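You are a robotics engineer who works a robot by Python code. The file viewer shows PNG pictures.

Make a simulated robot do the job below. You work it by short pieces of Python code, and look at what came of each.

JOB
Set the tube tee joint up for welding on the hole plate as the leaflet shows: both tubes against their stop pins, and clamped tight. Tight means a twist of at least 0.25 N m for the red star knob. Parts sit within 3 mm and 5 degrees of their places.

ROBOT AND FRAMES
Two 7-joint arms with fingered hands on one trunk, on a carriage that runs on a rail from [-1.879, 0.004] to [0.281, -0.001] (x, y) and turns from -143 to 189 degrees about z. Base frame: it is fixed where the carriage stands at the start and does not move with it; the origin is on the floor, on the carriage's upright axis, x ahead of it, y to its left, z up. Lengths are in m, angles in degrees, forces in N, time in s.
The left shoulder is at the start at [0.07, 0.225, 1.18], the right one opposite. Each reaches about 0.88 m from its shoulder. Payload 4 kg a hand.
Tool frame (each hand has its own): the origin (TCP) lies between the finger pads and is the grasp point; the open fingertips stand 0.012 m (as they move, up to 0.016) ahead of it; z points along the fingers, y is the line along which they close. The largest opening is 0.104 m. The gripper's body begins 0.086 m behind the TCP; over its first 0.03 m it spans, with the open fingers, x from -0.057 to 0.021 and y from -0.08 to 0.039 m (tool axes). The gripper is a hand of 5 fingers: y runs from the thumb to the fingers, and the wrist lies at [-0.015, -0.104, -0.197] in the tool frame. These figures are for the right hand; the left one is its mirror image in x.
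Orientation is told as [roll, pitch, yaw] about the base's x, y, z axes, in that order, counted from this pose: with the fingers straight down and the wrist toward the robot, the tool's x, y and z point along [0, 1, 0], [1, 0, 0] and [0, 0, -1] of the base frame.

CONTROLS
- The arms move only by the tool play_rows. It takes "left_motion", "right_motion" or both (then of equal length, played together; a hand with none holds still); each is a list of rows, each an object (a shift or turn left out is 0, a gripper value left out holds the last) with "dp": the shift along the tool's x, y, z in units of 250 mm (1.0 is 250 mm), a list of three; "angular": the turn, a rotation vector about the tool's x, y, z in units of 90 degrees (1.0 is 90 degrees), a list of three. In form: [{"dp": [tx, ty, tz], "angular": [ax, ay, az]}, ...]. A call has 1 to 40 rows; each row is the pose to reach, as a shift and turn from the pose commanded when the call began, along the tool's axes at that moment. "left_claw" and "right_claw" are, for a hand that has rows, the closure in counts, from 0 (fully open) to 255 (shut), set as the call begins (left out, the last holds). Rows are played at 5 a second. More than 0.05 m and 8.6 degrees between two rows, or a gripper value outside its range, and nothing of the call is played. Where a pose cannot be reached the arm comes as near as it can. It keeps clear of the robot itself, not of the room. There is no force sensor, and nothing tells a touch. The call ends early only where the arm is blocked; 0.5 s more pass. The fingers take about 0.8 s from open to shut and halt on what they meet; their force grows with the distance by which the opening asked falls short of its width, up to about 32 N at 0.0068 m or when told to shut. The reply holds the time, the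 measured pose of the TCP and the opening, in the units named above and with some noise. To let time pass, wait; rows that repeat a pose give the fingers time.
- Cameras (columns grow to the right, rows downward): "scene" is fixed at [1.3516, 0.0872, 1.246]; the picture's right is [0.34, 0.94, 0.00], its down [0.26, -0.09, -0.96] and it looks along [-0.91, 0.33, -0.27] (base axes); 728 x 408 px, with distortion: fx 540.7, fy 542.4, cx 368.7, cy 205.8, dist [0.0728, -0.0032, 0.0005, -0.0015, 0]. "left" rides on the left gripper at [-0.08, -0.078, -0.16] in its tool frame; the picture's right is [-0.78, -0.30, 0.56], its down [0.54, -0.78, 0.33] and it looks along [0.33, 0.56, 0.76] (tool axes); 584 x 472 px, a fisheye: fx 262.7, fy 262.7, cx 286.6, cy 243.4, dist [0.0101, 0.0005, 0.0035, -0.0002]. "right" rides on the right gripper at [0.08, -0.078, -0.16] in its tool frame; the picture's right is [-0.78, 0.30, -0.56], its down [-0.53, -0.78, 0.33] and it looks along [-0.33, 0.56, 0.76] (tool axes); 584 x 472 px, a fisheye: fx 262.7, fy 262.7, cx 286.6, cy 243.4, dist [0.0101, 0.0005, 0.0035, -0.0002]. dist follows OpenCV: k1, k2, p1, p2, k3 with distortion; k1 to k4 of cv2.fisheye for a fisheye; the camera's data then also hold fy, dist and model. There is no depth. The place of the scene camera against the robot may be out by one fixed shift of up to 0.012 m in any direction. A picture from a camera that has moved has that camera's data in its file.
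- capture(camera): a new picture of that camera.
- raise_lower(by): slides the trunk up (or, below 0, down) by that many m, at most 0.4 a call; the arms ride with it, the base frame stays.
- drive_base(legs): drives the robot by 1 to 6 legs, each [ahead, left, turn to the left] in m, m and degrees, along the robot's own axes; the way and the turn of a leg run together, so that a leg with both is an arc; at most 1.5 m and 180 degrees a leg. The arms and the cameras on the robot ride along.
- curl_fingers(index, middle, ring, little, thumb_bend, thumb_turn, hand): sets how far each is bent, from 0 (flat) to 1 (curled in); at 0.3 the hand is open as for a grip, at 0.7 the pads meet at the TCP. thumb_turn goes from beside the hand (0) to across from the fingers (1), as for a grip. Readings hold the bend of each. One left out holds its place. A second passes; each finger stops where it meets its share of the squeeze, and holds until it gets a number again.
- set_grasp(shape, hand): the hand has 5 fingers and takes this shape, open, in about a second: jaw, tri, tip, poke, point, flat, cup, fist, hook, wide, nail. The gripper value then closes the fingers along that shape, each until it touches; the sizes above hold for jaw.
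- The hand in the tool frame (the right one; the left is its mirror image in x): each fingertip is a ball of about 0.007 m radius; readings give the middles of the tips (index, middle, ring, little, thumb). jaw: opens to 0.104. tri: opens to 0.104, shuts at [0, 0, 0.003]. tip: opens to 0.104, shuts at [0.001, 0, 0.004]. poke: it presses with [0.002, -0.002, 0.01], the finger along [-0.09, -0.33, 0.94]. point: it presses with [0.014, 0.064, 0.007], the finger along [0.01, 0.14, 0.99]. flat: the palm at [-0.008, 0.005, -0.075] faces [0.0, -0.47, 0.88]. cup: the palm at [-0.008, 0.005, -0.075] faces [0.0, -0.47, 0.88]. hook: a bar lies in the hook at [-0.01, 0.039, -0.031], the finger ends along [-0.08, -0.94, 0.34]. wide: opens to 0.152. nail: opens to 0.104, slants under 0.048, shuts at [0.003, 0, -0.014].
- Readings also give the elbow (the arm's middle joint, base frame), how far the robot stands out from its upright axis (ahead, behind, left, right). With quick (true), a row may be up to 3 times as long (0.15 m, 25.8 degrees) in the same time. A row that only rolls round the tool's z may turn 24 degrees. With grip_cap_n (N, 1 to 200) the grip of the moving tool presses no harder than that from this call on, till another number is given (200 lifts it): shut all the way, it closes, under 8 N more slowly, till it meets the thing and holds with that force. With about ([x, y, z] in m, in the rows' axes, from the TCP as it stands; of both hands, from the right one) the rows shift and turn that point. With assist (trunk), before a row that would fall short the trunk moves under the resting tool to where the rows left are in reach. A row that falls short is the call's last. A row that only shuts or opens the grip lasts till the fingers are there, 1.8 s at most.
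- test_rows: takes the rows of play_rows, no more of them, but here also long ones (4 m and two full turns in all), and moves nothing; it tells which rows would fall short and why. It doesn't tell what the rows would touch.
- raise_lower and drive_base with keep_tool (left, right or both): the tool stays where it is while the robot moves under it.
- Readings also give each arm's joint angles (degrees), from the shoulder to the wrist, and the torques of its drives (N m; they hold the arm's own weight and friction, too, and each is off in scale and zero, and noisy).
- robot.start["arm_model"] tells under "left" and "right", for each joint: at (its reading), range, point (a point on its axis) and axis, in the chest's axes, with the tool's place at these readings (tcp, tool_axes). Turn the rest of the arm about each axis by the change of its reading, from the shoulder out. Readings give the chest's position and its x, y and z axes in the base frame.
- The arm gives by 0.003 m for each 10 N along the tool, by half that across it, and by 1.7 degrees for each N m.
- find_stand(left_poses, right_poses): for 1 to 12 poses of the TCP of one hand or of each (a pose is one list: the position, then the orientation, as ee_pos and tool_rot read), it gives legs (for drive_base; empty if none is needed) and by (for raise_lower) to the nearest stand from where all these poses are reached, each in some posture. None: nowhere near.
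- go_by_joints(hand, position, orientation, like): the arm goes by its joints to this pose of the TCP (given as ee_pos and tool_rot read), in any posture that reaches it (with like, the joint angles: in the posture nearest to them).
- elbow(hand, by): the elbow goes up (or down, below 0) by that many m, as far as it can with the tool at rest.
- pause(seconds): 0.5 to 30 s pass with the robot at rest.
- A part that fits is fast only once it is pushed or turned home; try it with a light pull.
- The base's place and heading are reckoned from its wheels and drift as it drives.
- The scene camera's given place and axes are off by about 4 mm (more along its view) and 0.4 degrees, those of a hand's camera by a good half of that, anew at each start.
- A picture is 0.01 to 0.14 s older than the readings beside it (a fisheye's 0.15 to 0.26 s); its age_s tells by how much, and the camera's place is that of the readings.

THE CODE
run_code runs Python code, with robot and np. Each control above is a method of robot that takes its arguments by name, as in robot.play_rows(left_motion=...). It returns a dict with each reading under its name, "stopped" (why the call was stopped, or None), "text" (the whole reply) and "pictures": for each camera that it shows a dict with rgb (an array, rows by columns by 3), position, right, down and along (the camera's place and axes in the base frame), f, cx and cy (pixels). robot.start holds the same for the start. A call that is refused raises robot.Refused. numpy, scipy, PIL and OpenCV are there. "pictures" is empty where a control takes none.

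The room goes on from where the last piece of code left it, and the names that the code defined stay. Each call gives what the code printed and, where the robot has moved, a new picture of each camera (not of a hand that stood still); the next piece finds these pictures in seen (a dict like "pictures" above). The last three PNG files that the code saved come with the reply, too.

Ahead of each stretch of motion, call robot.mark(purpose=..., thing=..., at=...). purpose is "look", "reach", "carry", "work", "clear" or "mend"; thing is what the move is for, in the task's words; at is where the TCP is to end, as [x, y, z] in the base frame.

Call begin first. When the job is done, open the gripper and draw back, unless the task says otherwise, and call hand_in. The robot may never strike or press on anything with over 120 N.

Request:
begin()

```text
The code runs in /workdir/runs/start0.
t: 0.0
left_ee_pos: [0.4073, 0.4808, 1.1428]
left_tool_rot: [0.1, 0.0, 0.1]
left_width: 0.1037
left_shape: jaw
left_bend: [0.3, 0.3, 0.3, 0.3, 0.3, 0.97]
left_fingertips: [[-0.0062, 0.0574, 0.0023], [0.0104, 0.0592, 0.0047], [0.0279, 0.0605, -0.0001], [0.042, 0.0565, -0.0184], [-0.0004, -0.0592, 0.0023]]
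left_joint angles: [43.7, 115.2, -29.2, 114.4, 106.2, -61.2, 12.2]
left_joint torques: [3.43, 9.68, 8.29, -2.46, -0.34, 0.87, -0.2]
left_elbow: [-0.0118, 0.5383, 1.2923]
right_ee_pos: [0.4465, 0.0637, 1.1566]
right_tool_rot: [0.0, 0.0, 0.0]
right_width: 0.1036
right_shape: jaw
right_bend: [0.3, 0.3, 0.3, 0.3, 0.3, 0.97]
right_fingertips: [[0.006, 0.058, 0.0031], [-0.0114, 0.0594, 0.0043], [-0.0284, 0.059, 0.0001], [-0.0429, 0.0569, -0.0197], [0.0, -0.0593, 0.0022]]
right_joint angles: [116.6, 11.0, -84.1, 107.3, -98.7, 96.7, -84.6]
right_joint torques: [18.69, 2.0, 7.42, -2.91, -0.82, 0.17, 0.23]
right_elbow: [0.3732, -0.2723, 1.3319]
trunk travel left (down, up): [-0.675, 0.265]
robot x, y, heading: [0.001, -0.0013, -0.1]
stands out: [0.523, 2.1, 0.606, 0.327]
chest position: [-0.0006, -0.0003, 1.1797]
chest axes: [[1.0, 0.0, 0.0], [0.0, 1.0, 0.0], [0.0, 0.0, 1.0]]
at 0 s; pictures: scene, right, left
```

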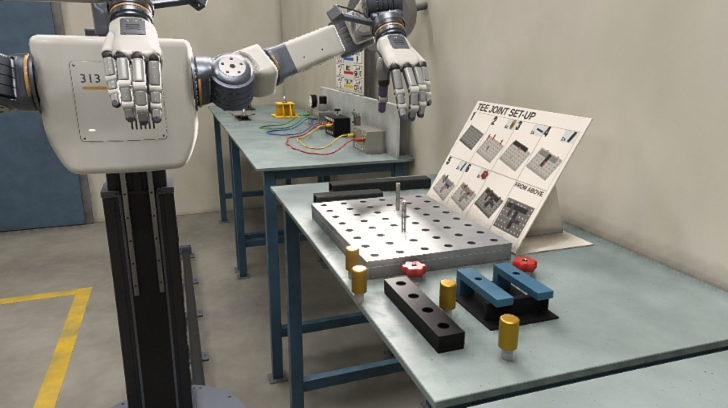

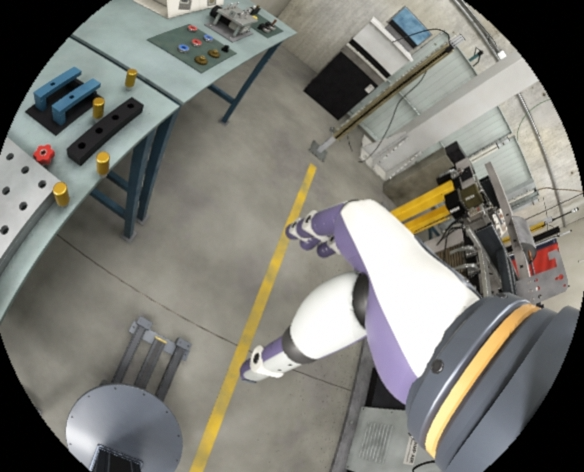

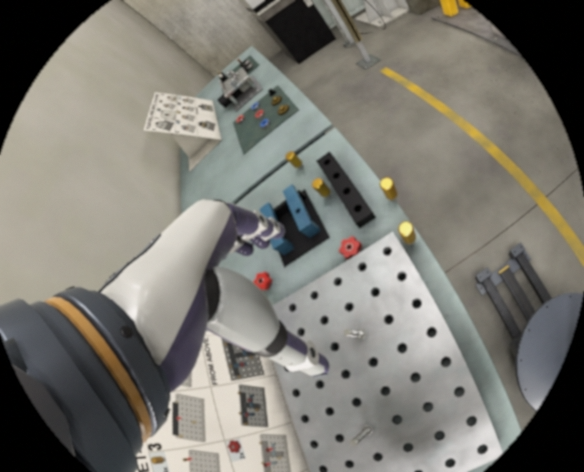

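```python
import numpy as np, cv2, os
from PIL import Image
print(os.getcwd())
S=robot.start
print(S.keys())
for k,v in S['pictures'].items():
    print(k,{a:(b if a!='rgb' else b.shape) for a,b in v.items()})
print(S['arm_model'])
def crop(img,x0,y0,x1,y1,s,name):
    c=img[y0:y1,x0:x1]
    c=cv2.resize(c,None,fx=s,fy=s,interpolation=cv2.INTER_CUBIC)
    Image.fromarray(c).save(name)
crop(S['pictures']['scene']['rgb'],420,90,600,260,6,'a.png')
crop(S['pictures']['scene']['rgb'],290,160,600,380,4,'b.png')
```

```text
/workdir/runs/start0
dict_keys(['stopped', 'text', 't', 'left_ee_pos', 'left_tool_rot', 'left_width', 'left_shape', 'left_bend', 'left_fingertips', 'left_joint angles', 'left_joint torques', 'left_elbow', 'right_ee_pos', 'right_tool_rot', 'right_width', 'right_shape', 'right_bend', 'right_fingertips', 'right_joint angles', 'right_joint torques', 'right_elbow', 'trunk travel left (down, up)', 'robot x, y, heading', 'stands out', 'chest position', 'chest axes', 'pictures', 'arm_model'])
scene {'position': array([1.3516, 0.0872, 1.246 ]), 'right': array([0.3386, 0.9409, 0.    ]), 'down': array([ 0.2561, -0.0922, -0.9623]), 'along': array([-0.9054,  0.3258, -0.2721]), 'f': 540.7, 'cx': 368.7, 'cy': 205.8, 'fy': 542.4, 'dist': array([ 0.0728, -0.0032,  0.0005, -0.0015,  0.    ]), 'model': 'radial', 'age_s': 0.098, 'rgb': (408, 728, 3)}
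right {'position': array([0.3688, 0.1451, 1.3158]), 'right': array([ 0.2973, -0.7754,  0.5572]), 'down': array([-0.7771, -0.5355, -0.3306]), 'along': array([ 0.5548, -0.3347, -0.7617]), 'f': 262.7, 'cx': 286.6, 'cy': 243.4, 'fy': 262.7, 'dist': array([ 0.0101,  0.0005,  0.0035, -0.0002]), 'model': 'fisheye', 'age_s': 0.209, 'rgb': (472, 584, 3)}
left {'position': array([0.3296, 0.4001, 1.3039]), 'right': array([-0.2944, -0.7754, -0.5587]), 'down': array([-0.777 ,  0.5346, -0.3324]), 'along': array([ 0.5564,  0.3362, -0.7598]), 'f': 262.7, 'cx': 286.6, 'cy': 243.4, 'fy': 262.7, 'dist': array([ 0.0101,  0.0005,  0.0035, -0.0002]), 'model': 'fisheye', 'age_s': 0.208, 'rgb': (472, 584, 3)}
{'left': {'at': [43.7, 115.24, -29.22, 114.41, 106.24, -61.18, 12.19], 'range': [[-66.0, 170.0], [-23.0, 147.0], [-147.0, 147.0], [2.0, 144.0], [-164.0, 164.0], [-115.0, 115.0], [-172.0, 172.0]], 'point': [[0.07, 0.155, 0.0], [0.07, 0.225, 0.0], [0.0399, 0.3173, 0.0314], [-0.0115, 0.5367, 0.1105], [0.0906, 0.536, 0.1319], [0.3026, 0.496, 0.1604], [0.3357, 0.496, 0.1165]], 'axis': [[0.0, -1.0, 0.0], [0.7229, 0.0, 0.691], [0.2946, -0.9045, -0.3082], [0.1925, 0.3721, -0.908], [-0.9741, 0.1842, -0.1311], [-0.1676, -0.9775, -0.1281], [-0.6025, -0.0013, 0.7981]], 'slides': [False, False, False, False, False, False, False], 'tcp': [0.4072, 0.4812, -0.0368], 'tool_axes': [[-0.001, 1.0, 0.001], [1.0, 0.001, 0.0008], [0.0008, 0.001, -1.0]]}, 'right': {'at': [116.57, 10.95, -84.12, 107.33, -98.68, 96.69, -84.61], 'range': [[-66.0, 170.0], [-23.0, 147.0], [-147.0, 147.0], [2.0, 144.0], [-164.0, 164.0], [-115.0, 115.0], [-172.0, 172.0]], 'point': [[0.07, -0.155, 0.0], [0.07, -0.225, 0.0], [0.1595, -0.2444, 0.0448], [0.371, -0.2701, 0.1528], [0.3737, -0.1666, 0.1661], [0.3424, 0.0486, 0.1742], [0.3755,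 0.0486, 0.1303]], 'axis': [[0.0, -1.0, 0.0], [0.4473, 0.0, -0.8944], [0.8781, -0.19, 0.4391], [-0.4623, -0.1005, 0.881], [-0.144, 0.9889, 0.0373], [-0.7952, -0.0932, -0.5992], [0.6018, -0.0001, -0.7986]], 'slides': [False, False, False, False, False, False, False], 'tcp': [0.4469, 0.0636, -0.023], 'tool_axes': [[0.0006, 1.0, 0.0003], [1.0, -0.0006, 0.0], [0.0, 0.0003, -1.0]]}}
at 0 s; pictures: a.png, b.png
```

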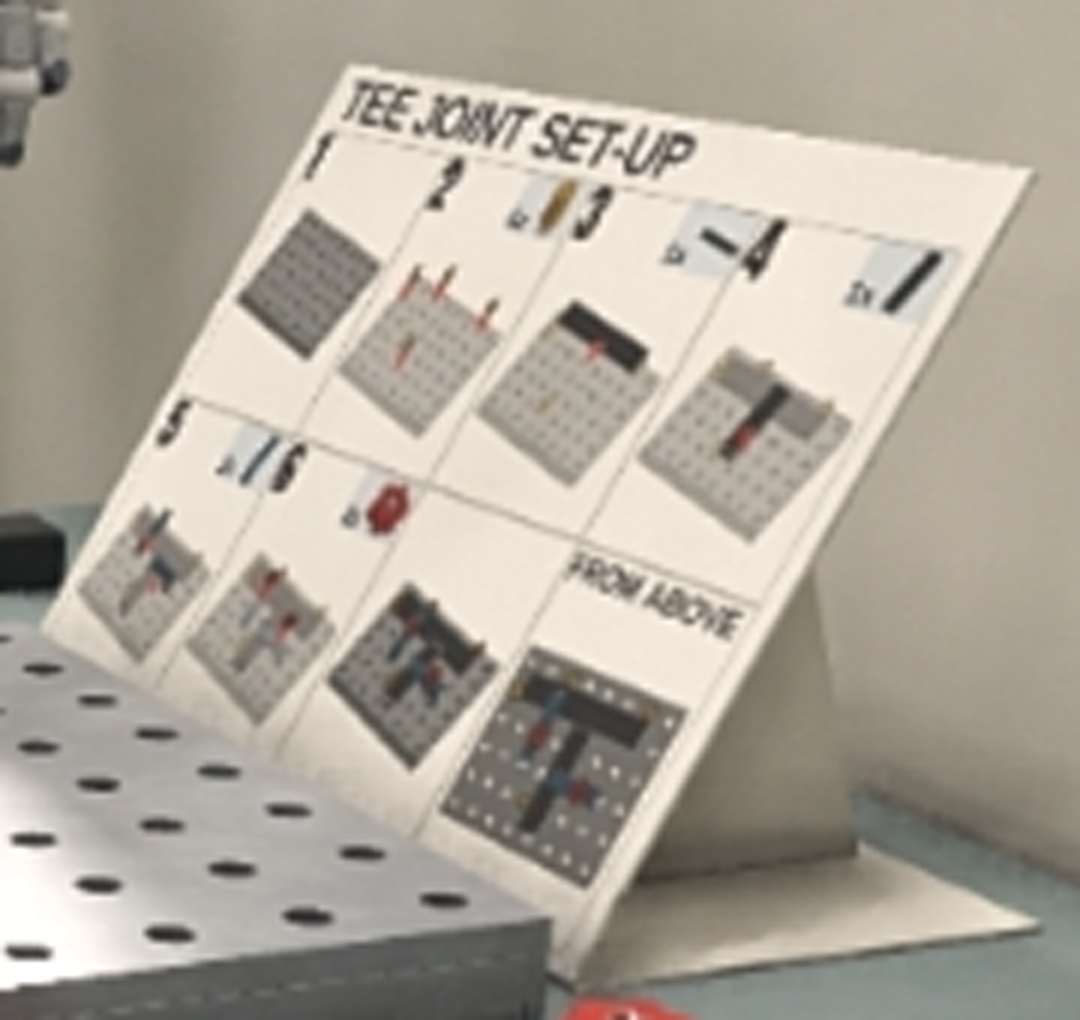

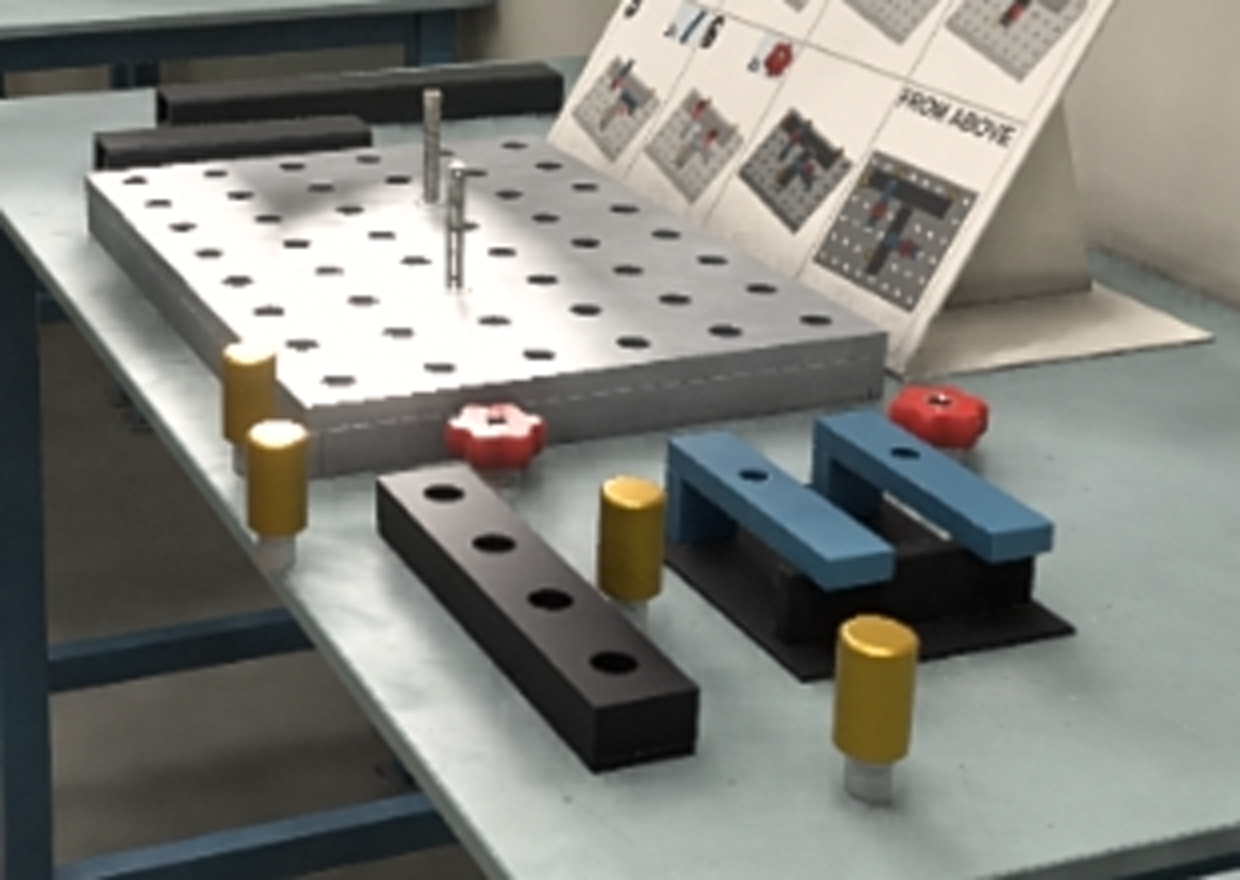

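```python
from scipy.spatial.transform import Rotation as Rot
from scipy.optimize import least_squares
def cap(cam,n=1):
    acc=None
    for i in range(n):
        r=robot.capture(camera=cam)
        p=r['pictures'][cam]
        acc=p['rgb'].astype(float) if acc is None else acc+p['rgb']
    p=dict(p); p['rgb']=np.clip(acc/n+0.5,0,255).astype(np.uint8)
    return p
def camR(p):
    M=np.array([p['right'],p['down'],p['along']]).T
    U,_,Vt=np.linalg.svd(M); return U@Vt
def Kof(p): return np.array([[p['f'],0,p['cx']],[0,p['fy'],p['cy']],[0,0,1.]])
def projc(p,Pc):
    Pc=np.atleast_2d(Pc)
    d=p['dist']
    if p['model']=='fisheye':
        r=np.hypot(Pc[:,0],Pc[:,1]); th=np.arctan2(r,Pc[:,2])
        td=th*(1+d[0]*th**2+d[1]*th**4+d[2]*th**6+d[3]*th**8)
        s=td/np.maximum(r,1e-12)
        return np.c_[p['f']*Pc[:,0]*s+p['cx'],p['fy']*Pc[:,1]*s+p['cy']]
    x=Pc[:,0]/Pc[:,2]; y=Pc[:,1]/Pc[:,2]; r2=x*x+y*y
    k=1+d[0]*r2+d[1]*r2**2+d[4]*r2**3
    xd=x*k+2*d[2]*x*y+d[3]*(r2+2*x*x); yd=y*k+d[2]*(r2+2*y*y)+2*d[3]*x*y
    return np.c_[p['f']*xd+p['cx'],p['fy']*yd+p['cy']]
def proj(p,P):
    P=np.atleast_2d(np.array(P,float))
    return projc(p,(P-p['position'])@camR(p))
def rayc(p,uv):
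    uv=np.atleast_2d(np.array(uv,float))
    if p['model']=='fisheye':
        x=(uv[:,0]-p['cx'])/p['f']; y=(uv[:,1]-p['cy'])/p['fy']; td=np.hypot(x,y); th=td.copy(); d=p['dist']
        for i in range(20): th=td/(1+d[0]*th**2+d[1]*th**4+d[2]*th**6+d[3]*th**8)
        s=np.sin(th)/np.maximum(td,1e-12)
        return np.c_[x*s,y*s,np.cos(th)]
    n=cv2.undistortPoints(uv.reshape(-1,1,2),Kof(p),np.array(p['dist'])).reshape(-1,2)
    v=np.c_[n,np.ones(len(n))]; return v/np.linalg.norm(v,axis=1)[:,None]
def ray(p,uv): return rayc(p,uv)@camR(p).T
def onz(p,uv,z):
    d=ray(p,uv); t=(z-p['position'][2])/d[:,2]
    return p['position']+d*t[:,None]
def tri(obs):
    A=np.zeros((3,3)); b=np.zeros(3)
    for p,uv in obs:
        d=ray(p,uv)[0]; M=np.eye(3)-np.outer(d,d); A+=M; b+=M@p['position']
    X=np.linalg.solve(A,b)
    return X,[np.round(proj(p,X)[0]-uv,1) for p,uv in obs]
def zoom(img,x0,y0,x1,y1,s,name,grid=10,pts=None,gamma=1.0):
    c=img[y0:y1,x0:x1]
    if gamma!=1: c=(255*(c/255.)**gamma).astype(np.uint8)
    c=cv2.resize(c,None,fx=s,fy=s,interpolation=cv2.INTER_CUBIC).copy()
    if grid:
        for x in range((x0//grid+1)*grid,x1,grid):
            X=int((x-x0+0.5)*s); cv2.line(c,(X,0),(X,8),(255,0,255),1)
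            if (x//grid)%2==0: cv2.putText(c,str(x),(X-14,22),0,0.42,(255,0,255),1)
        for y in range((y0//grid+1)*grid,y1,grid):
            Y=int((y-y0+0.5)*s); cv2.line(c,(0,Y),(8,Y),(255,0,255),1)
            if (y//grid)%2==0: cv2.putText(c,str(y),(10,Y+4),0,0.42,(255,0,255),1)
    if pts is not None:
        for u,v in pts:
            if np.isfinite(u) and np.isfinite(v) and abs(u)<5000 and abs(v)<5000:
                cv2.drawMarker(c,(int(round((u-x0+0.5)*s)),int(round((v-y0+0.5)*s))),(0,255,0),cv2.MARKER_CROSS,7,1)
    Image.fromarray(c).save(name)
sc0=cap('scene',12); l0=cap('left',12); r0=cap('right',12)
zoom(l0['rgb'],120,120,520,472,3,'a.png')
zoom(r0['rgb'],0,40,200,300,5,'b.png')
zoom(sc0['rgb'],290,160,600,380,4,'c.png')
```

```text
at 0 s; pictures: a.png, b.png, c.png
```

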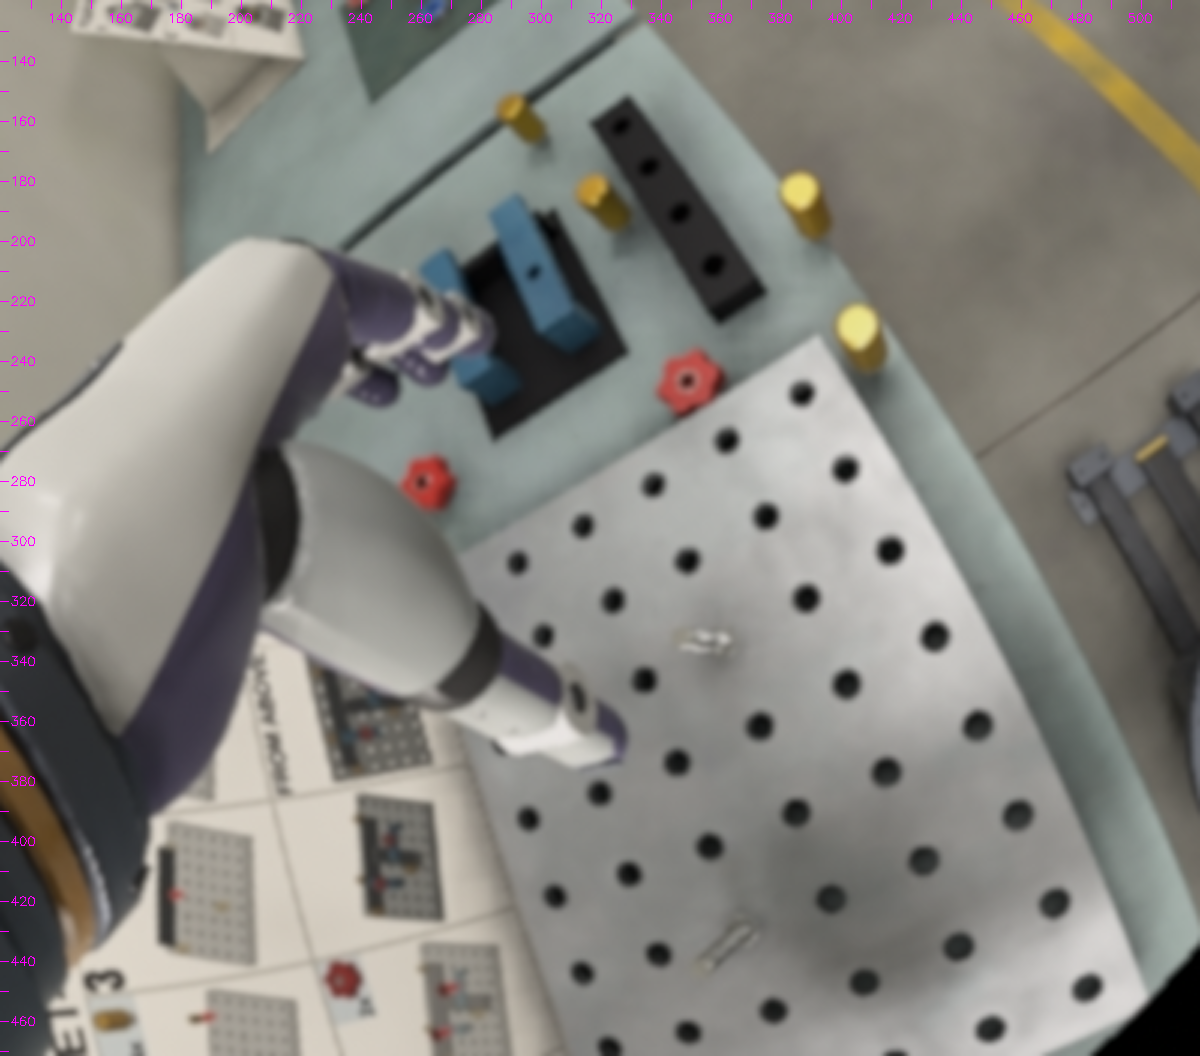

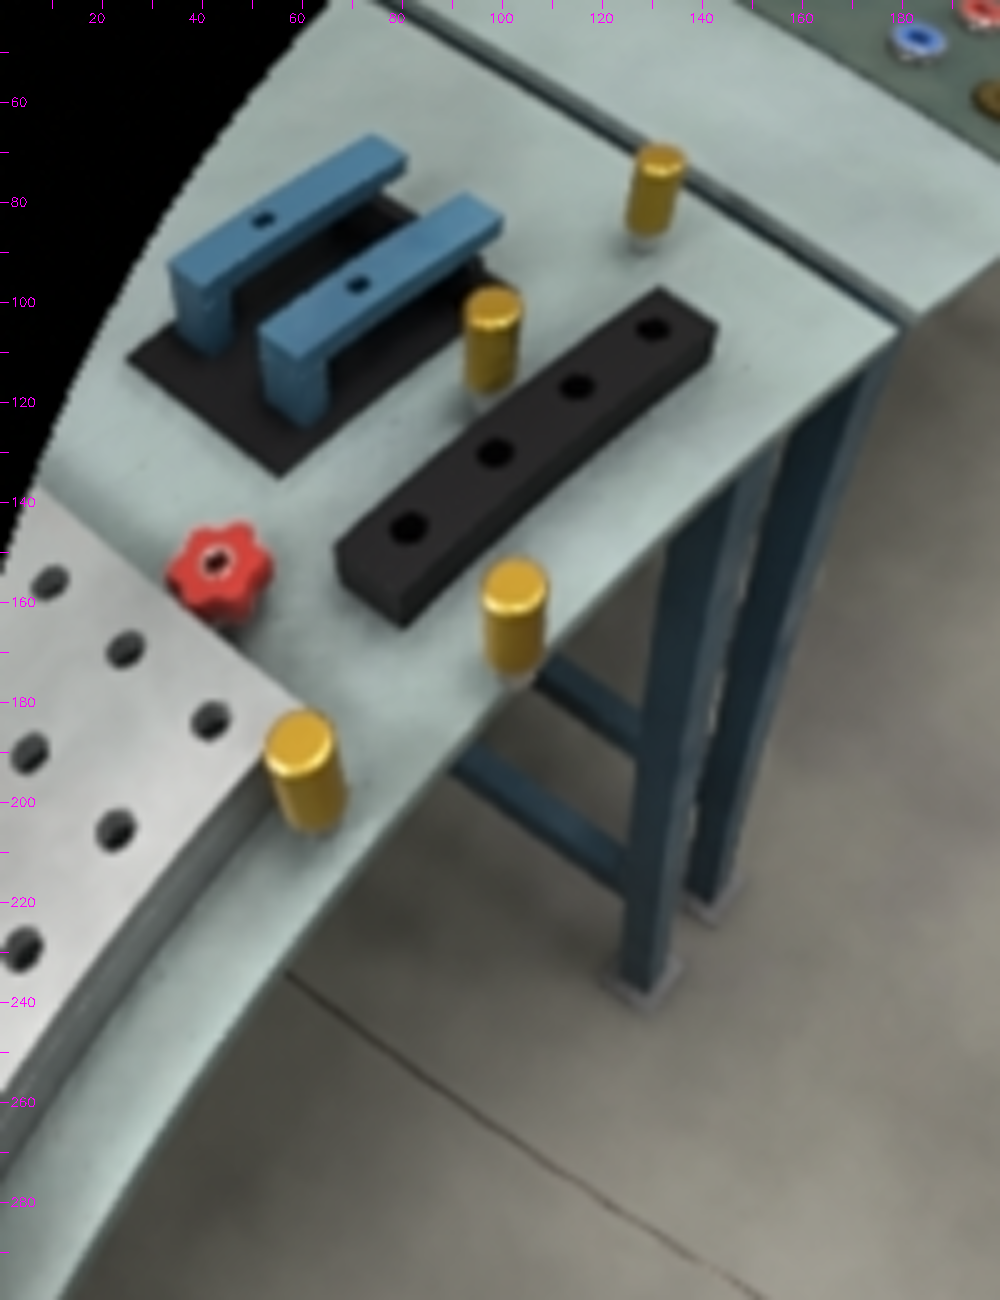

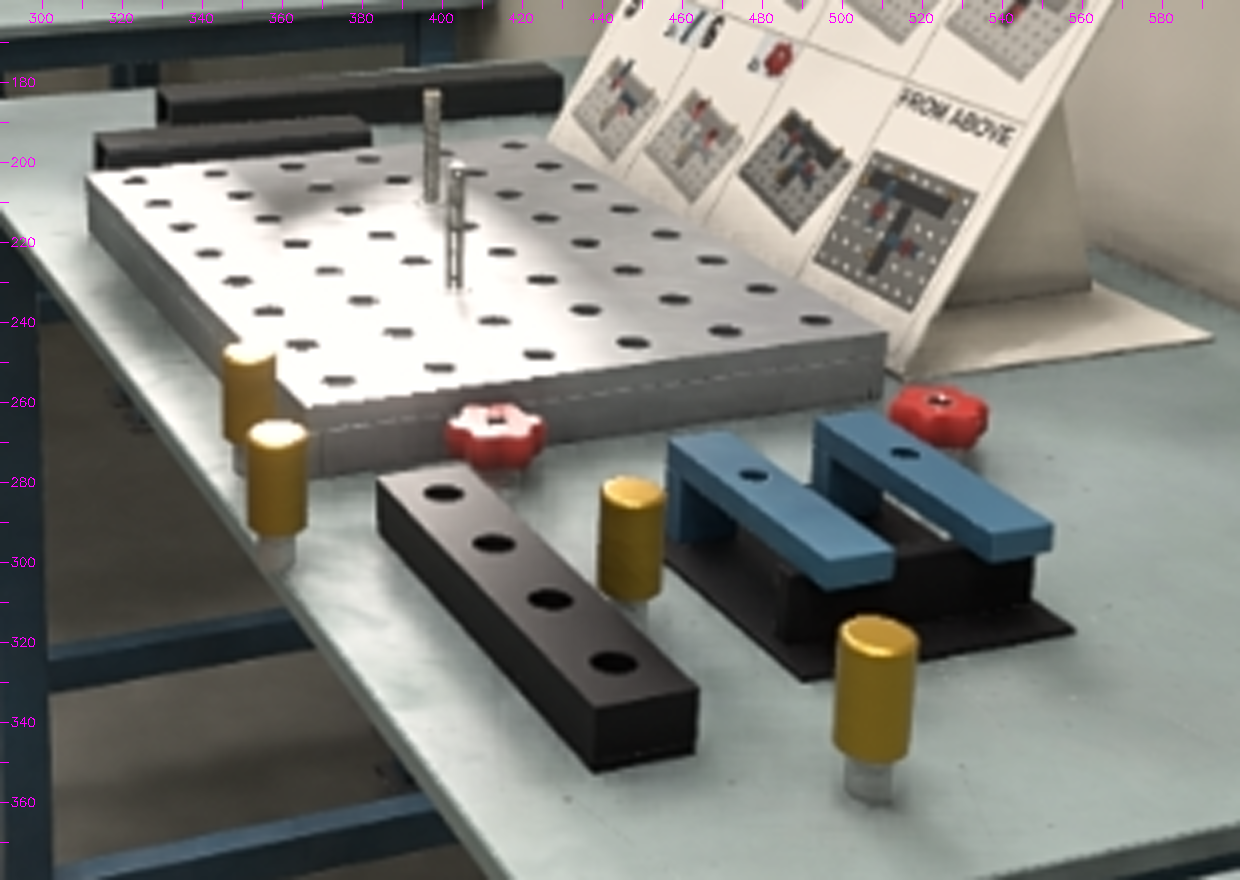

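```python
# hole index (i,j): i=0..7 along +x (i=7 nearest scene cam), j=0..5 along +y
obsS={(7,0):(374.3,254.3),(7,1):(399.5,251.3),(7,2):(424.3,248.2),(7,3):(447.7,245),(7,4):(470.7,242),(7,5):(493.3,239.3),(6,0):(365,245.5),(5,0):(356.7,237),(4,0):(349,229.5),(3,0):(341.5,222.8),(2,0):(335,216),(1,0):(329,210),(0,0):(323,204.3),(0,5):(418,195.7)}
obsL={(7,0):(387,250.5),(7,1):(362,266.3),(7,2):(337.7,281),(7,3):(314,294.7),(7,4):(292.3,307),(6,0):(401.5,275.7),(5,0):(416.5,303),(4,0):(431.3,331.5),(3,0):(445.5,361.3),(2,0):(459,391),(1,0):(471.3,420.3),(0,0):(482,448.5)}
obsR={(7,0):(42.3,183.5),(7,1):(25.5,169.3),(7,2):(10,156),(6,0):(23.5,205.5),(6,1):(6.3,190),(5,0):(5,229.2)}
def hole(q,i,j):
    c,s=np.cos(q[3]),np.sin(q[3]); a=(i-3.5)*q[4]; b=(j-2.5)*q[4]
    return np.array([q[0]+c*a-s*b,q[1]+s*a+c*b,q[2]])
def res(q):
    r=[]
    for p,o in((sc0,obsS),(l0,obsL),(r0,obsR)):
        for k,uv in o.items(): r+=list(proj(p,hole(q,*k))[0]-uv)
    return np.array(r)
f=least_squares(res,[0.3,0.5,0.9,0,0.05]); print(f.x,np.round(f.fun,1))
PL=f.x
things={
'pinA':[(sc0,(351.8,247.5)),(l0,(405.7,228)),(r0,(60,188.5))],
'pinB':[(sc0,(359,267.5)),(l0,(386.5,183)),(r0,(102.8,156.5))],
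'pinC':[(sc0,(447.7,282)),(l0,(317.7,182.5)),(r0,(98.5,101))],
'pinD':[(sc0,(509,318)),(l0,(290.5,155.5)),(r0,(132,71.5))],
'knob1':[(sc0,(413.7,264)),(l0,(349,246.3)),(r0,(43.3,151.8))],
'knob2':[(sc0,(524.3,259.5)),(l0,(260.7,280))],
'cl1hole':[(sc0,(478,278)),(l0,(297.8,210)),(r0,(71.7,96.5))],
'cl2hole':[(sc0,(515.7,272.5)),(r0,(52.5,83.3))],
'rack1':[(sc0,(400.5,282.5)),(l0,(357.7,207.5)),(r0,(81.7,145))],
'rack4':[(sc0,(443,324.8)),(l0,(327,161.3)),(r0,(130.3,105.3))],
'stud1top':[(sc0,(404,200.5)),(l0,(347,334))],
'stud2top':[(sc0,(397.7,182)),(l0,(355,441))],
}
for k,o in things.items():
    X,e=tri(o); print(k,np.round(X,4),e)
```

```text
[ 0.32382917  0.53421774  0.89746613 -0.00114296  0.04882821] [ 2.9 -0.7  2.6 -0.9  2.  -0.9  2.  -0.7  1.8 -0.6  1.4 -0.7  3.1 -0.6
  3.1 -0.1  3.1  0.   3.5 -0.1  3.4  0.4  3.3  0.6  3.6  0.8  2.1  0.6
  3.8  1.1  4.   0.8  3.9  0.8  4.3  0.7  4.   0.7  3.7  0.8  3.4  0.5
  3.3  0.5  3.2  0.2  2.9  0.1  2.5 -0.1  2.4 -0.4  0.4 -2.1  0.5 -1.9
  1.  -1.8  0.3 -2.7  0.7 -2.3  0.3 -3.1]
pinA [0.5012 0.3664 0.9172] [array([ 2.5, -0.1]), array([4.4, 0.7]), array([ 0.7, -2.2])]
pinB [0.5925 0.3485 0.9176] [array([ 2.7, -0.3]), array([3.5, 0.4]), array([ 0.7, -1.5])]
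pinC [0.6871 0.4558 0.9175] [array([ 2.4, -1.1]), array([2.8, 0.8]), array([ 0.7, -1.1])]
pinD [0.8119 0.4782 0.9159] [array([ 2.5, -1.2]), array([2.2, 0.3]), array([ 0.2, -0.7])]
knob1 [0.5437 0.4662 0.8898] [array([ 2.2, -0.6]), array([3.6, 0.9]), array([ 0.6, -1.7])]
knob2 [0.5882 0.6629 0.8911] [array([ 2.3, -1.7]), array([2.4, 0. ])]
cl1hole [0.6671 0.5203 0.9069] [array([ 2.5, -1.3]), array([3.2, 0.9]), array([ 0.6, -1.4])]
cl2hole [0.6641 0.5881 0.9045] [array([ 0.6, -0.6]), array([0.2, 0.6])]
rack1 [0.6034 0.4165 0.8872] [array([ 2.9, -0.8]), array([3.7, 0.8]), array([ 0.8, -1.6])]
rack4 [0.7513 0.417  0.8866] [array([ 3.3, -1.3]), array([3. , 0.7]), array([ 0.8, -1.1])]
stud1top [0.3953 0.5105 0.9635] [array([ 2. , -0.7]), array([ 3.1, -0.4])]
stud2top [0.2534 0.5551 0.9658] [array([ 1.2, -0.5]), array([ 2.3, -0.2])]
at 0 s; pictures: none, as the robot has not moved
```

```python
sc0=cap('scene',30)
src=np.float32([[477.7,100.3],[592,118],[515.5,254],[423,200]])
zoom(sc0['rgb'],480,185,545,245,16,'a.png',grid=5)
# from-above plate corners
src=np.float32([[508.4,197.2],[534.0,207.8],[517.3,237.4],[492.8,224.6]])
dst=np.float32([[100,100],[900,100],[900,700],[100,700]])
H=cv2.getPerspectiveTransform(src,dst)
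w=cv2.warpPerspective(sc0['rgb'],H,(1000,800),flags=cv2.INTER_LANCZOS4)
Image.fromarray(w).save('b.png')
dst2=np.float32([[100,100],[260,100],[260,220],[100,220]])*1.5+[900,450]
H=cv2.getPerspectiveTransform(src,np.float32(dst2))
w=cv2.warpPerspective(sc0['rgb'],H,(1400,900),flags=cv2.INTER_LANCZOS4)
Image.fromarray(w).save('c.png')
```

```text
at 0 s; pictures: a.png, b.png, c.png
```

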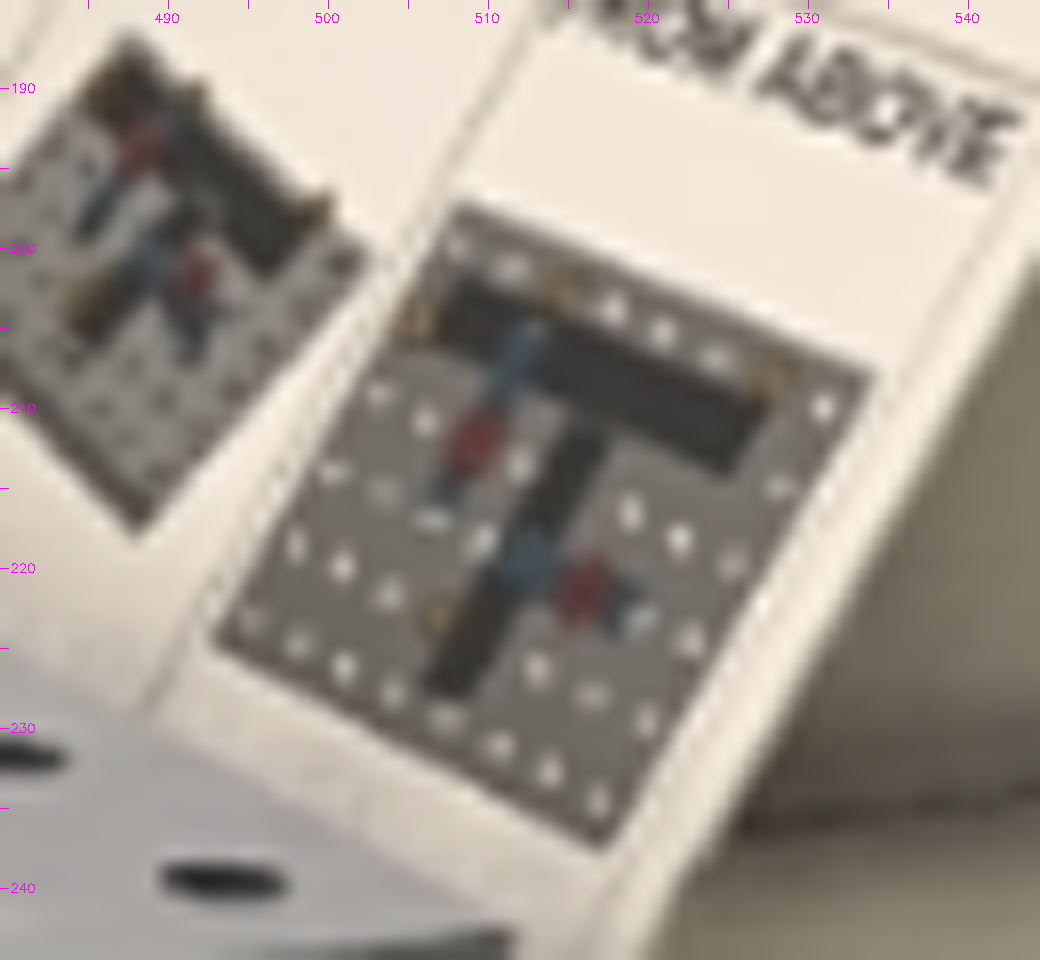

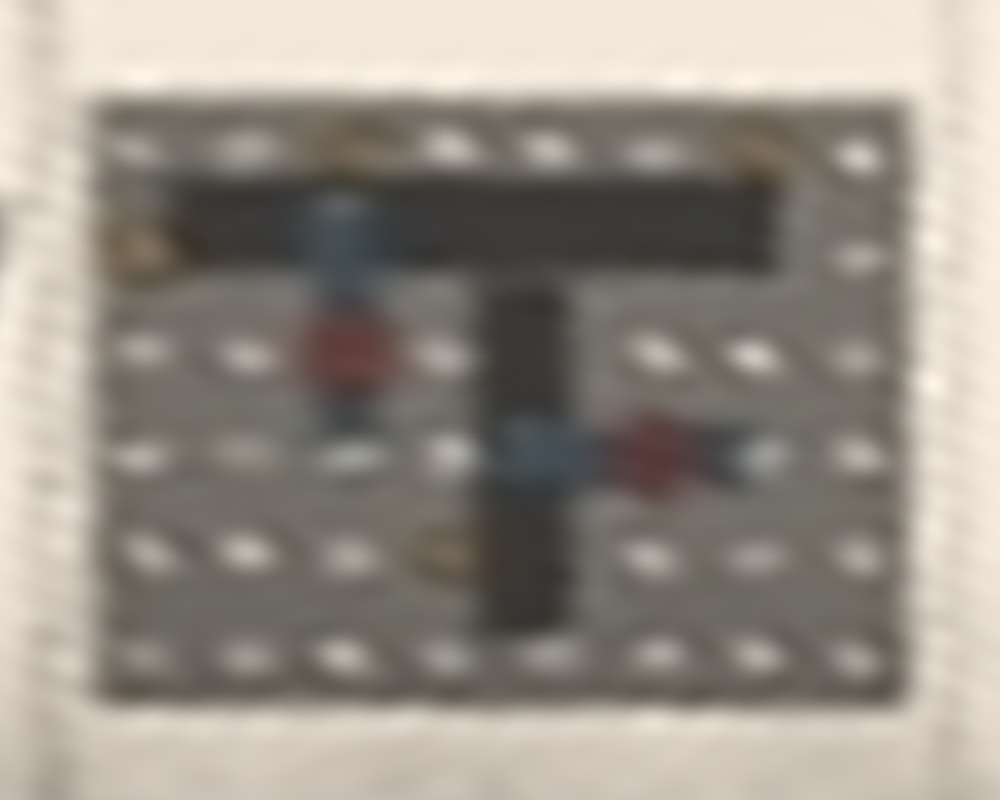

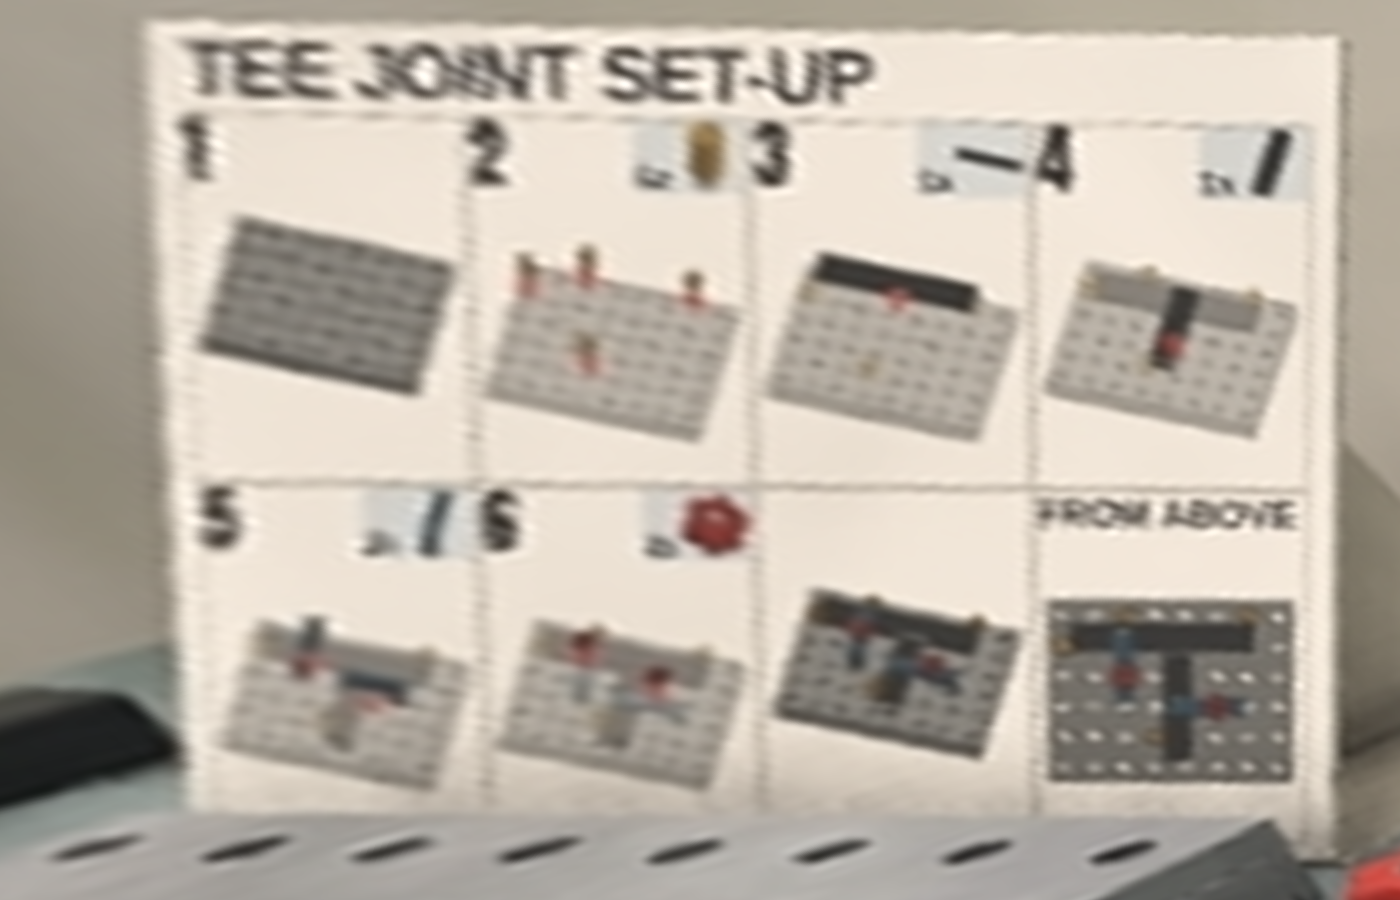

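```python
# bundle adjust start pictures with mount errors, pitch 0.05
def adj(p,e):
    q=dict(p); R=camR(p)@Rot.from_rotvec(e[3:]).as_matrix()
    q['position']=p['position']+camR(p)@e[:3]; q['right'],q['down'],q['along']=R.T
    return q
names=list(things)
def res(x):
    q=np.r_[x[:4],0.05]; es,el,er=x[4:10],x[10:16],x[16:22]
    cams={id(sc0_):adj(sc0_,es),id(l0):adj(l0,el),id(r0):adj(r0,er)}
    r=[]
    for p,o in((sc0_,obsS),(l0,obsL),(r0,obsR)):
        for k,uv in o.items(): r+=list((proj(cams[id(p)],hole(q,*k))[0]-uv)/0.3)
    for n,k in enumerate(names):
        for p,uv in things[k]: r+=list((proj(cams[id(p)],x[22+3*n:25+3*n])[0]-uv)/0.5)
    r+=list(es[:3]/0.008)+list(es[3:]/0.005)+list(el[:3]/0.002)+list(el[3:]/0.003)+list(er[:3]/0.002)+list(er[3:]/0.003)
    return np.array(r)
sc0_=things['pinA'][0][0]
x0=np.r_[PL[:4],np.zeros(18),np.concatenate([tri(things[k])[0] for k in names])]
f=least_squares(res,x0); x=f.x
print('plate',x[:4],'cost',f.cost,len(f.fun)); print(np.round(x[4:22].reshape(3,6),4))
for n,k in enumerate(names): print(k,np.round(x[22+3*n:25+3*n],4))
scA=adj(sc0,x[4:10]); lA=adj(l0,x[10:16]); rA=adj(r0,x[16:22]); PL0=np.r_[x[:4],0.05]
print('stud holes',hole(PL0,5,2),hole(PL0,2,3))
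zoom(sc0['rgb'],300,165,440,215,9,'a.png',grid=5,gamma=0.6)
zoom(sc0['rgb'],485,305,530,365,16,'b.png',grid=5)
zoom(sc0['rgb'],395,240,565,335,7,'c.png',grid=5,gamma=0.7)
```

```text
plate [0.32172005 0.53865955 0.89190901 0.0016729 ] cost 19.95050631270026 146
[[ 0.0044  0.0003 -0.0066 -0.0036  0.0031 -0.0044]
 [ 0.002   0.002  -0.0018 -0.0017  0.0047 -0.0007]
 [ 0.0002 -0.0027  0.0009  0.0004  0.0013  0.0017]]
pinA [0.5032 0.3686 0.9126]
pinB [0.5954 0.3504 0.9134]
pinC [0.6917 0.4586 0.9131]
pinD [0.8177 0.4812 0.9122]
knob1 [0.5466 0.4696 0.8846]
knob2 [0.59   0.6693 0.8841]
cl1hole [0.6716 0.5239 0.9021]
cl2hole [0.6712 0.5938 0.9019]
rack1 [0.6067 0.419  0.8824]
rack4 [0.7561 0.4191 0.8822]
stud1top [0.3938 0.5148 0.9568]
stud2top [0.2483 0.5604 0.9579]
stud holes [0.39676177 0.51378506 0.89190901] [0.24667833 0.56353405 0.89190901]
at 0 s; pictures: a.png, b.png, c.png
```

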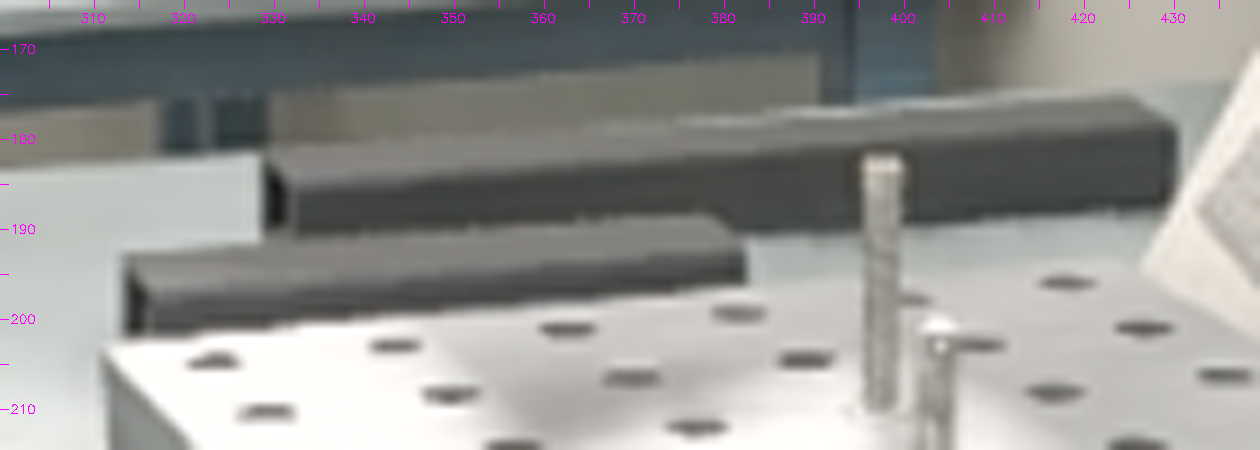

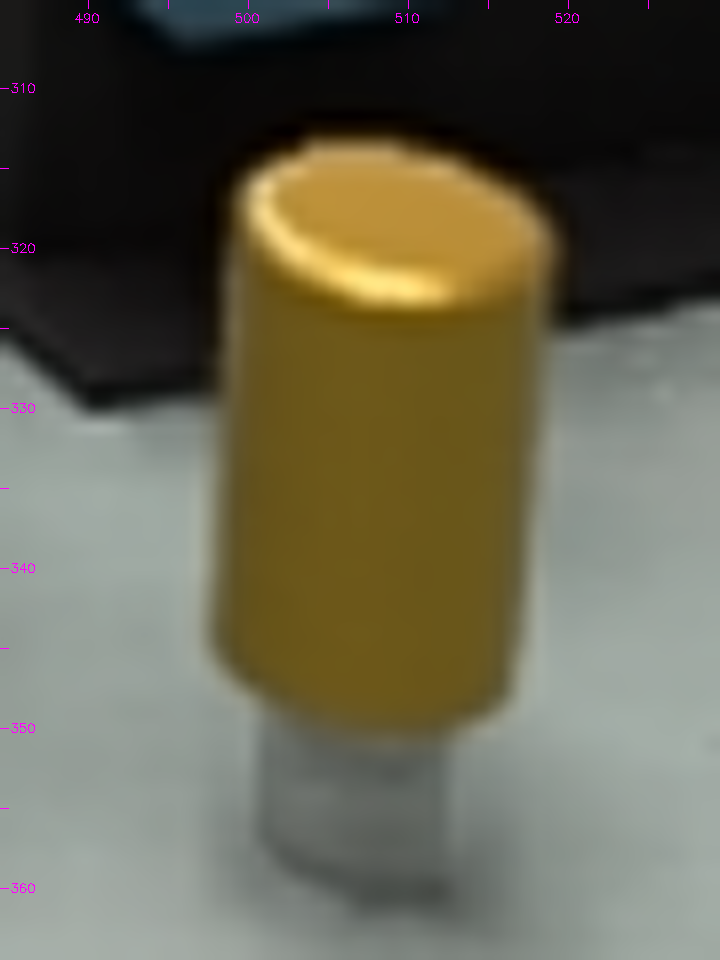

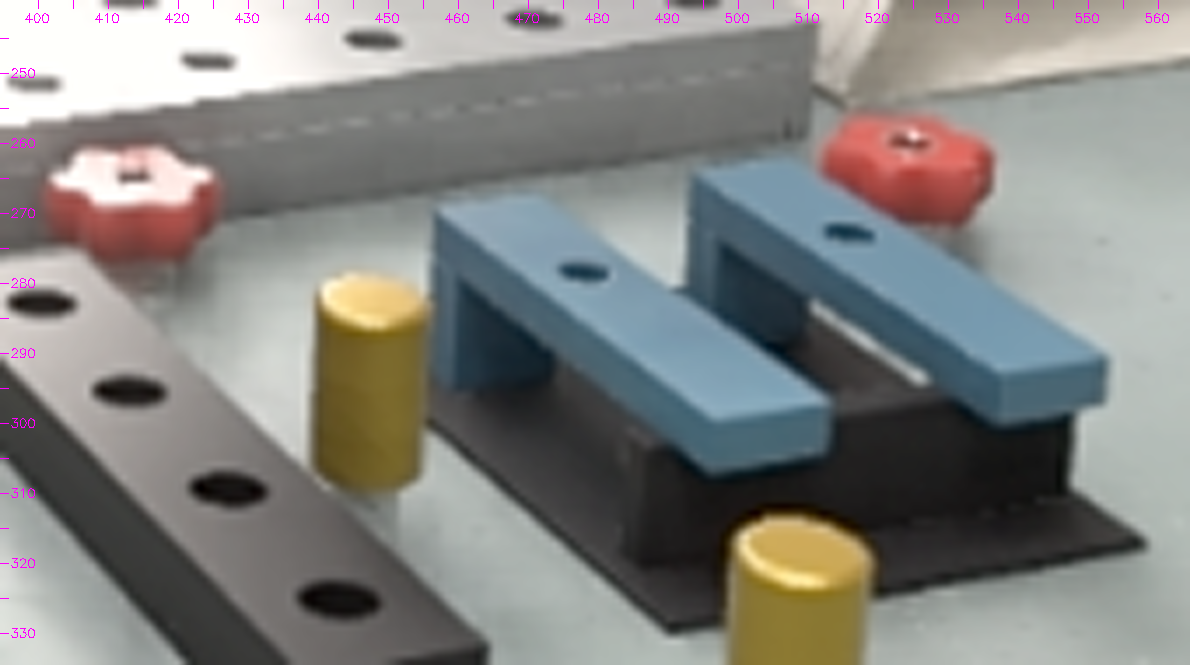

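```python
def vert(p,uv,xy):
    d=ray(p,uv)[0]; t=np.dot(np.array(xy)-p['position'][:2],d[:2])/np.dot(d[:2],d[:2]); return p['position']+t*d
for uv in [(509,318),(507,345.5),(506.6,356.5)]: print(vert(scA,uv,(0.8177,0.4812)))
print('head w',np.linalg.norm(vert(scA,(498.3,333),(0.8177,0.4812))-vert(scA,(518,335),(0.8177,0.4812))))
print('shank w',np.linalg.norm(vert(scA,(500.5,354),(0.8177,0.4812))-vert(scA,(512.8,355),(0.8177,0.4812))))
zt=0.856
print('plate corner',onz(scA,[(511,242.5)],0.892), vert(scA,(510,259),onz(scA,[(511,242.5)],0.892)[0][:2]))
print('long tube bottom',onz(scA,[(382,190.8),(430,187.4)],zt))
for z in (0.886,0.89,0.896):
    print(z,'long top',onz(scA,[(329,181.5),(332,185),(430,179),(425,175.3)],z).round(3))
    print(z,'short top',onz(scA,[(313.3,193),(316.3,197.3),(382.3,192.5),(378.5,188.5)],z).round(3))
print('clamp1',onz(scA,[(456.5,269.5),(471,267.5),(513,297.5),(496,299.5)],0.902).round(4))
print('clamp2',onz(scA,[(493.3,264.5),(507.5,262.3),(552.7,290.5),(537.5,293)],0.902).round(4))
print('leaflet foot',onz(scA,[(516,255),(592,244),(562,231)],zt).round(3))
ft=onz(scA,[(516,255)],zt)[0]
d=ray(scA,(592,118))[0]; print('leaflet top', scA['position']+d*(ft[0]-scA['position'][0])/d[0])
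d=ray(scA,(477.7,100.3))[0]; print('leaflet top L', scA['position']+d*(1.08-scA['position'][2])/d[2])
print('table front',onz(scA,[(270,187),(432,402)],zt).round(3))
AM=S['arm_model']
def fk(hand,q):
    m=AM[hand]; R=np.eye(3); t=np.zeros(3); pts=[]
    for k in range(7):
        a=np.array(m['axis'][k]); a/=np.linalg.norm(a); p=np.array(m['point'][k])
        pts.append(R@p+t)
        Rk=Rot.from_rotvec(a*np.radians(q[k]-m['at'][k])).as_matrix()
        t=R@(p-Rk@p)+t; R=R@Rk
    return R@np.array(m['tcp'])+t, R@np.array(m['tool_axes']).T, np.array(pts)
R0=np.array([[0,1,0],[1,0,0],[0,0,-1.]]).T
def Rof(rpy): return Rot.from_euler('xyz',rpy,degrees=True).as_matrix()@R0
def ik(hand,P,R,q0,chest,head,w=1e-4):
    Rc=Rot.from_euler('z',head,degrees=True).as_matrix(); Pl=Rc.T@(np.array(P)-chest); Rl=Rc.T@R
    rg=np.array(AM[hand]['range']); mid=rg.mean(1); half=(rg[:,1]-rg[:,0])/2
    def r(q):
        p,Rq,_=fk(hand,q)
        return np.r_[(p-Pl)*10,Rot.from_matrix(Rq@Rl.T).as_rotvec()*2,0.02*((q-mid)/half)**3]
    f=least_squares(r,np.clip(q0,rg[:,0]+1e-3,rg[:,1]-1e-3),bounds=(rg[:,0],rg[:,1]))
    return f.x,np.linalg.norm(f.fun[:6]),Rc@fk(hand,f.x)[2][3]+chest
for cz in (1.18,1.36):
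  print('chest z',cz)
  for P in [(0.503,0.369,0.905),(0.818,0.481,0.905),(0.147,0.613,0.925),(0.247,0.563,0.96),(0.397,0.514,0.96)]:
    q=np.array(S['right_joint angles']); out=[]
    for rng in (range(90,271,20),range(70,-91,-20)):
        q=np.array([50,50,0,110,-90,30,0.])
        for yaw in rng:
            q,e,el=ik('right',P,Rof([0,0,yaw]),q,np.array([0.27,0,cz]),90)
            if yaw==90: print(P,q.round(0),el.round(2))
            if e<0.01: out.append(yaw)
            else: break
    print('   yaw range',min(out) if out else None,max(out) if out else None)
```

```text
[0.8178716  0.48143674 0.91259731]
[0.81793744 0.48152747 0.87282349]
[0.81825223 0.48196034 0.85671753]
head w 0.024880219576229497
shank w 0.01571380876912121
plate corner [[0.52357053 0.68568868 0.892     ]] [0.52390234 0.68615287 0.85811371]
long tube bottom [[-0.06014932  0.64595568  0.856     ]
 [-0.0518284   0.79640167  0.856     ]]
0.886 long top [[-0.1    0.498  0.886]
 [-0.057  0.494  0.886]
 [-0.035  0.787  0.886]
 [-0.084  0.794  0.886]]
0.886 short top [[0.012 0.423 0.886]
 [0.057 0.42  0.886]
 [0.066 0.597 0.886]
 [0.022 0.603 0.886]]
0.89 long top [[-0.084  0.493  0.89 ]
 [-0.041  0.49   0.89 ]
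 [-0.02   0.779  0.89 ]
 [-0.068  0.787  0.89 ]]
0.89 short top [[0.027 0.42  0.89 ]
 [0.071 0.416 0.89 ]
 [0.08  0.592 0.89 ]
 [0.037 0.598 0.89 ]]
0.896 long top [[-0.059  0.487  0.896]
 [-0.018  0.483  0.896]
 [ 0.003  0.768  0.896]
 [-0.044  0.775  0.896]]
0.896 short top [[0.049 0.414 0.896]
 [0.093 0.411 0.896]
 [0.101 0.583 0.896]
 [0.059 0.589 0.896]]
clamp1 [[0.6297 0.5086 0.902 ]
 [0.6299 0.5356 0.902 ]
 [0.7489 0.5355 0.902 ]
 [0.7468 0.5084 0.902 ]]
clamp2 [[0.6304 0.5778 0.902 ]
 [0.6296 0.6061 0.902 ]
 [0.7473 0.6058 0.902 ]
 [0.7474 0.5788 0.902 ]]
leaflet foot [[0.505 0.713 0.856]
 [0.501 0.902 0.856]
 [0.41  0.899 0.856]]
leaflet top [0.50473492 0.85895057 1.12058938]
leaflet top L [-0.31724481  1.10070736  1.08      ]
table front [[-0.209  0.347  0.856]
 [ 0.872  0.346  0.856]]
chest z 1.18
(0.503, 0.369, 0.905) [  82.   74. -102.  144. -139.   71. -101.] [0.82 0.18 1.16]
   yaw range None None
(0.818, 0.481, 0.905) [  12.   98.  -33.   98.  -90.   31. -172.] [0.83 0.08 1.22]
   yaw range -70 70
(0.147, 0.613, 0.925) [  93.   -3. -104.   73. -121.   71.  -94.] [0.46 0.41 1.19]
   yaw range 50 130
(0.247, 0.563, 0.96) [ 101.   15. -106.  100. -120.   74.  -87.] [0.57 0.4  1.24]
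   yaw range -50 150
(0.397, 0.514, 0.96) [  96.   44. -101.  123. -128.   76.  -94.] [0.72 0.33 1.2 ]
   yaw range -90 130
chest z 1.36
(0.503, 0.369, 0.905) [ -24.   17.    1.  127. -164.   65. -172.] [ 0.59 -0.04  1.05]
   yaw range None None
(0.818, 0.481, 0.905) [  53.   80.  -93.   82. -100.   13. -169.] [0.83 0.13 1.31]
   yaw range -90 90
(0.147, 0.613, 0.925) [  72.   -8. -109.   57. -138.   59.  -92.] [0.43 0.39 1.25]
   yaw range 70 130
(0.247, 0.563, 0.96) [  79.   12. -111.   90. -142.   67.  -82.] [0.55 0.4  1.29]
   yaw range -10 150
(0.397, 0.514, 0.96) [  69.   41. -102.  112. -154.   68.  -90.] [0.7  0.32 1.26]
   yaw range -90 150
at 0 s; pictures: none, as the robot has not moved
```

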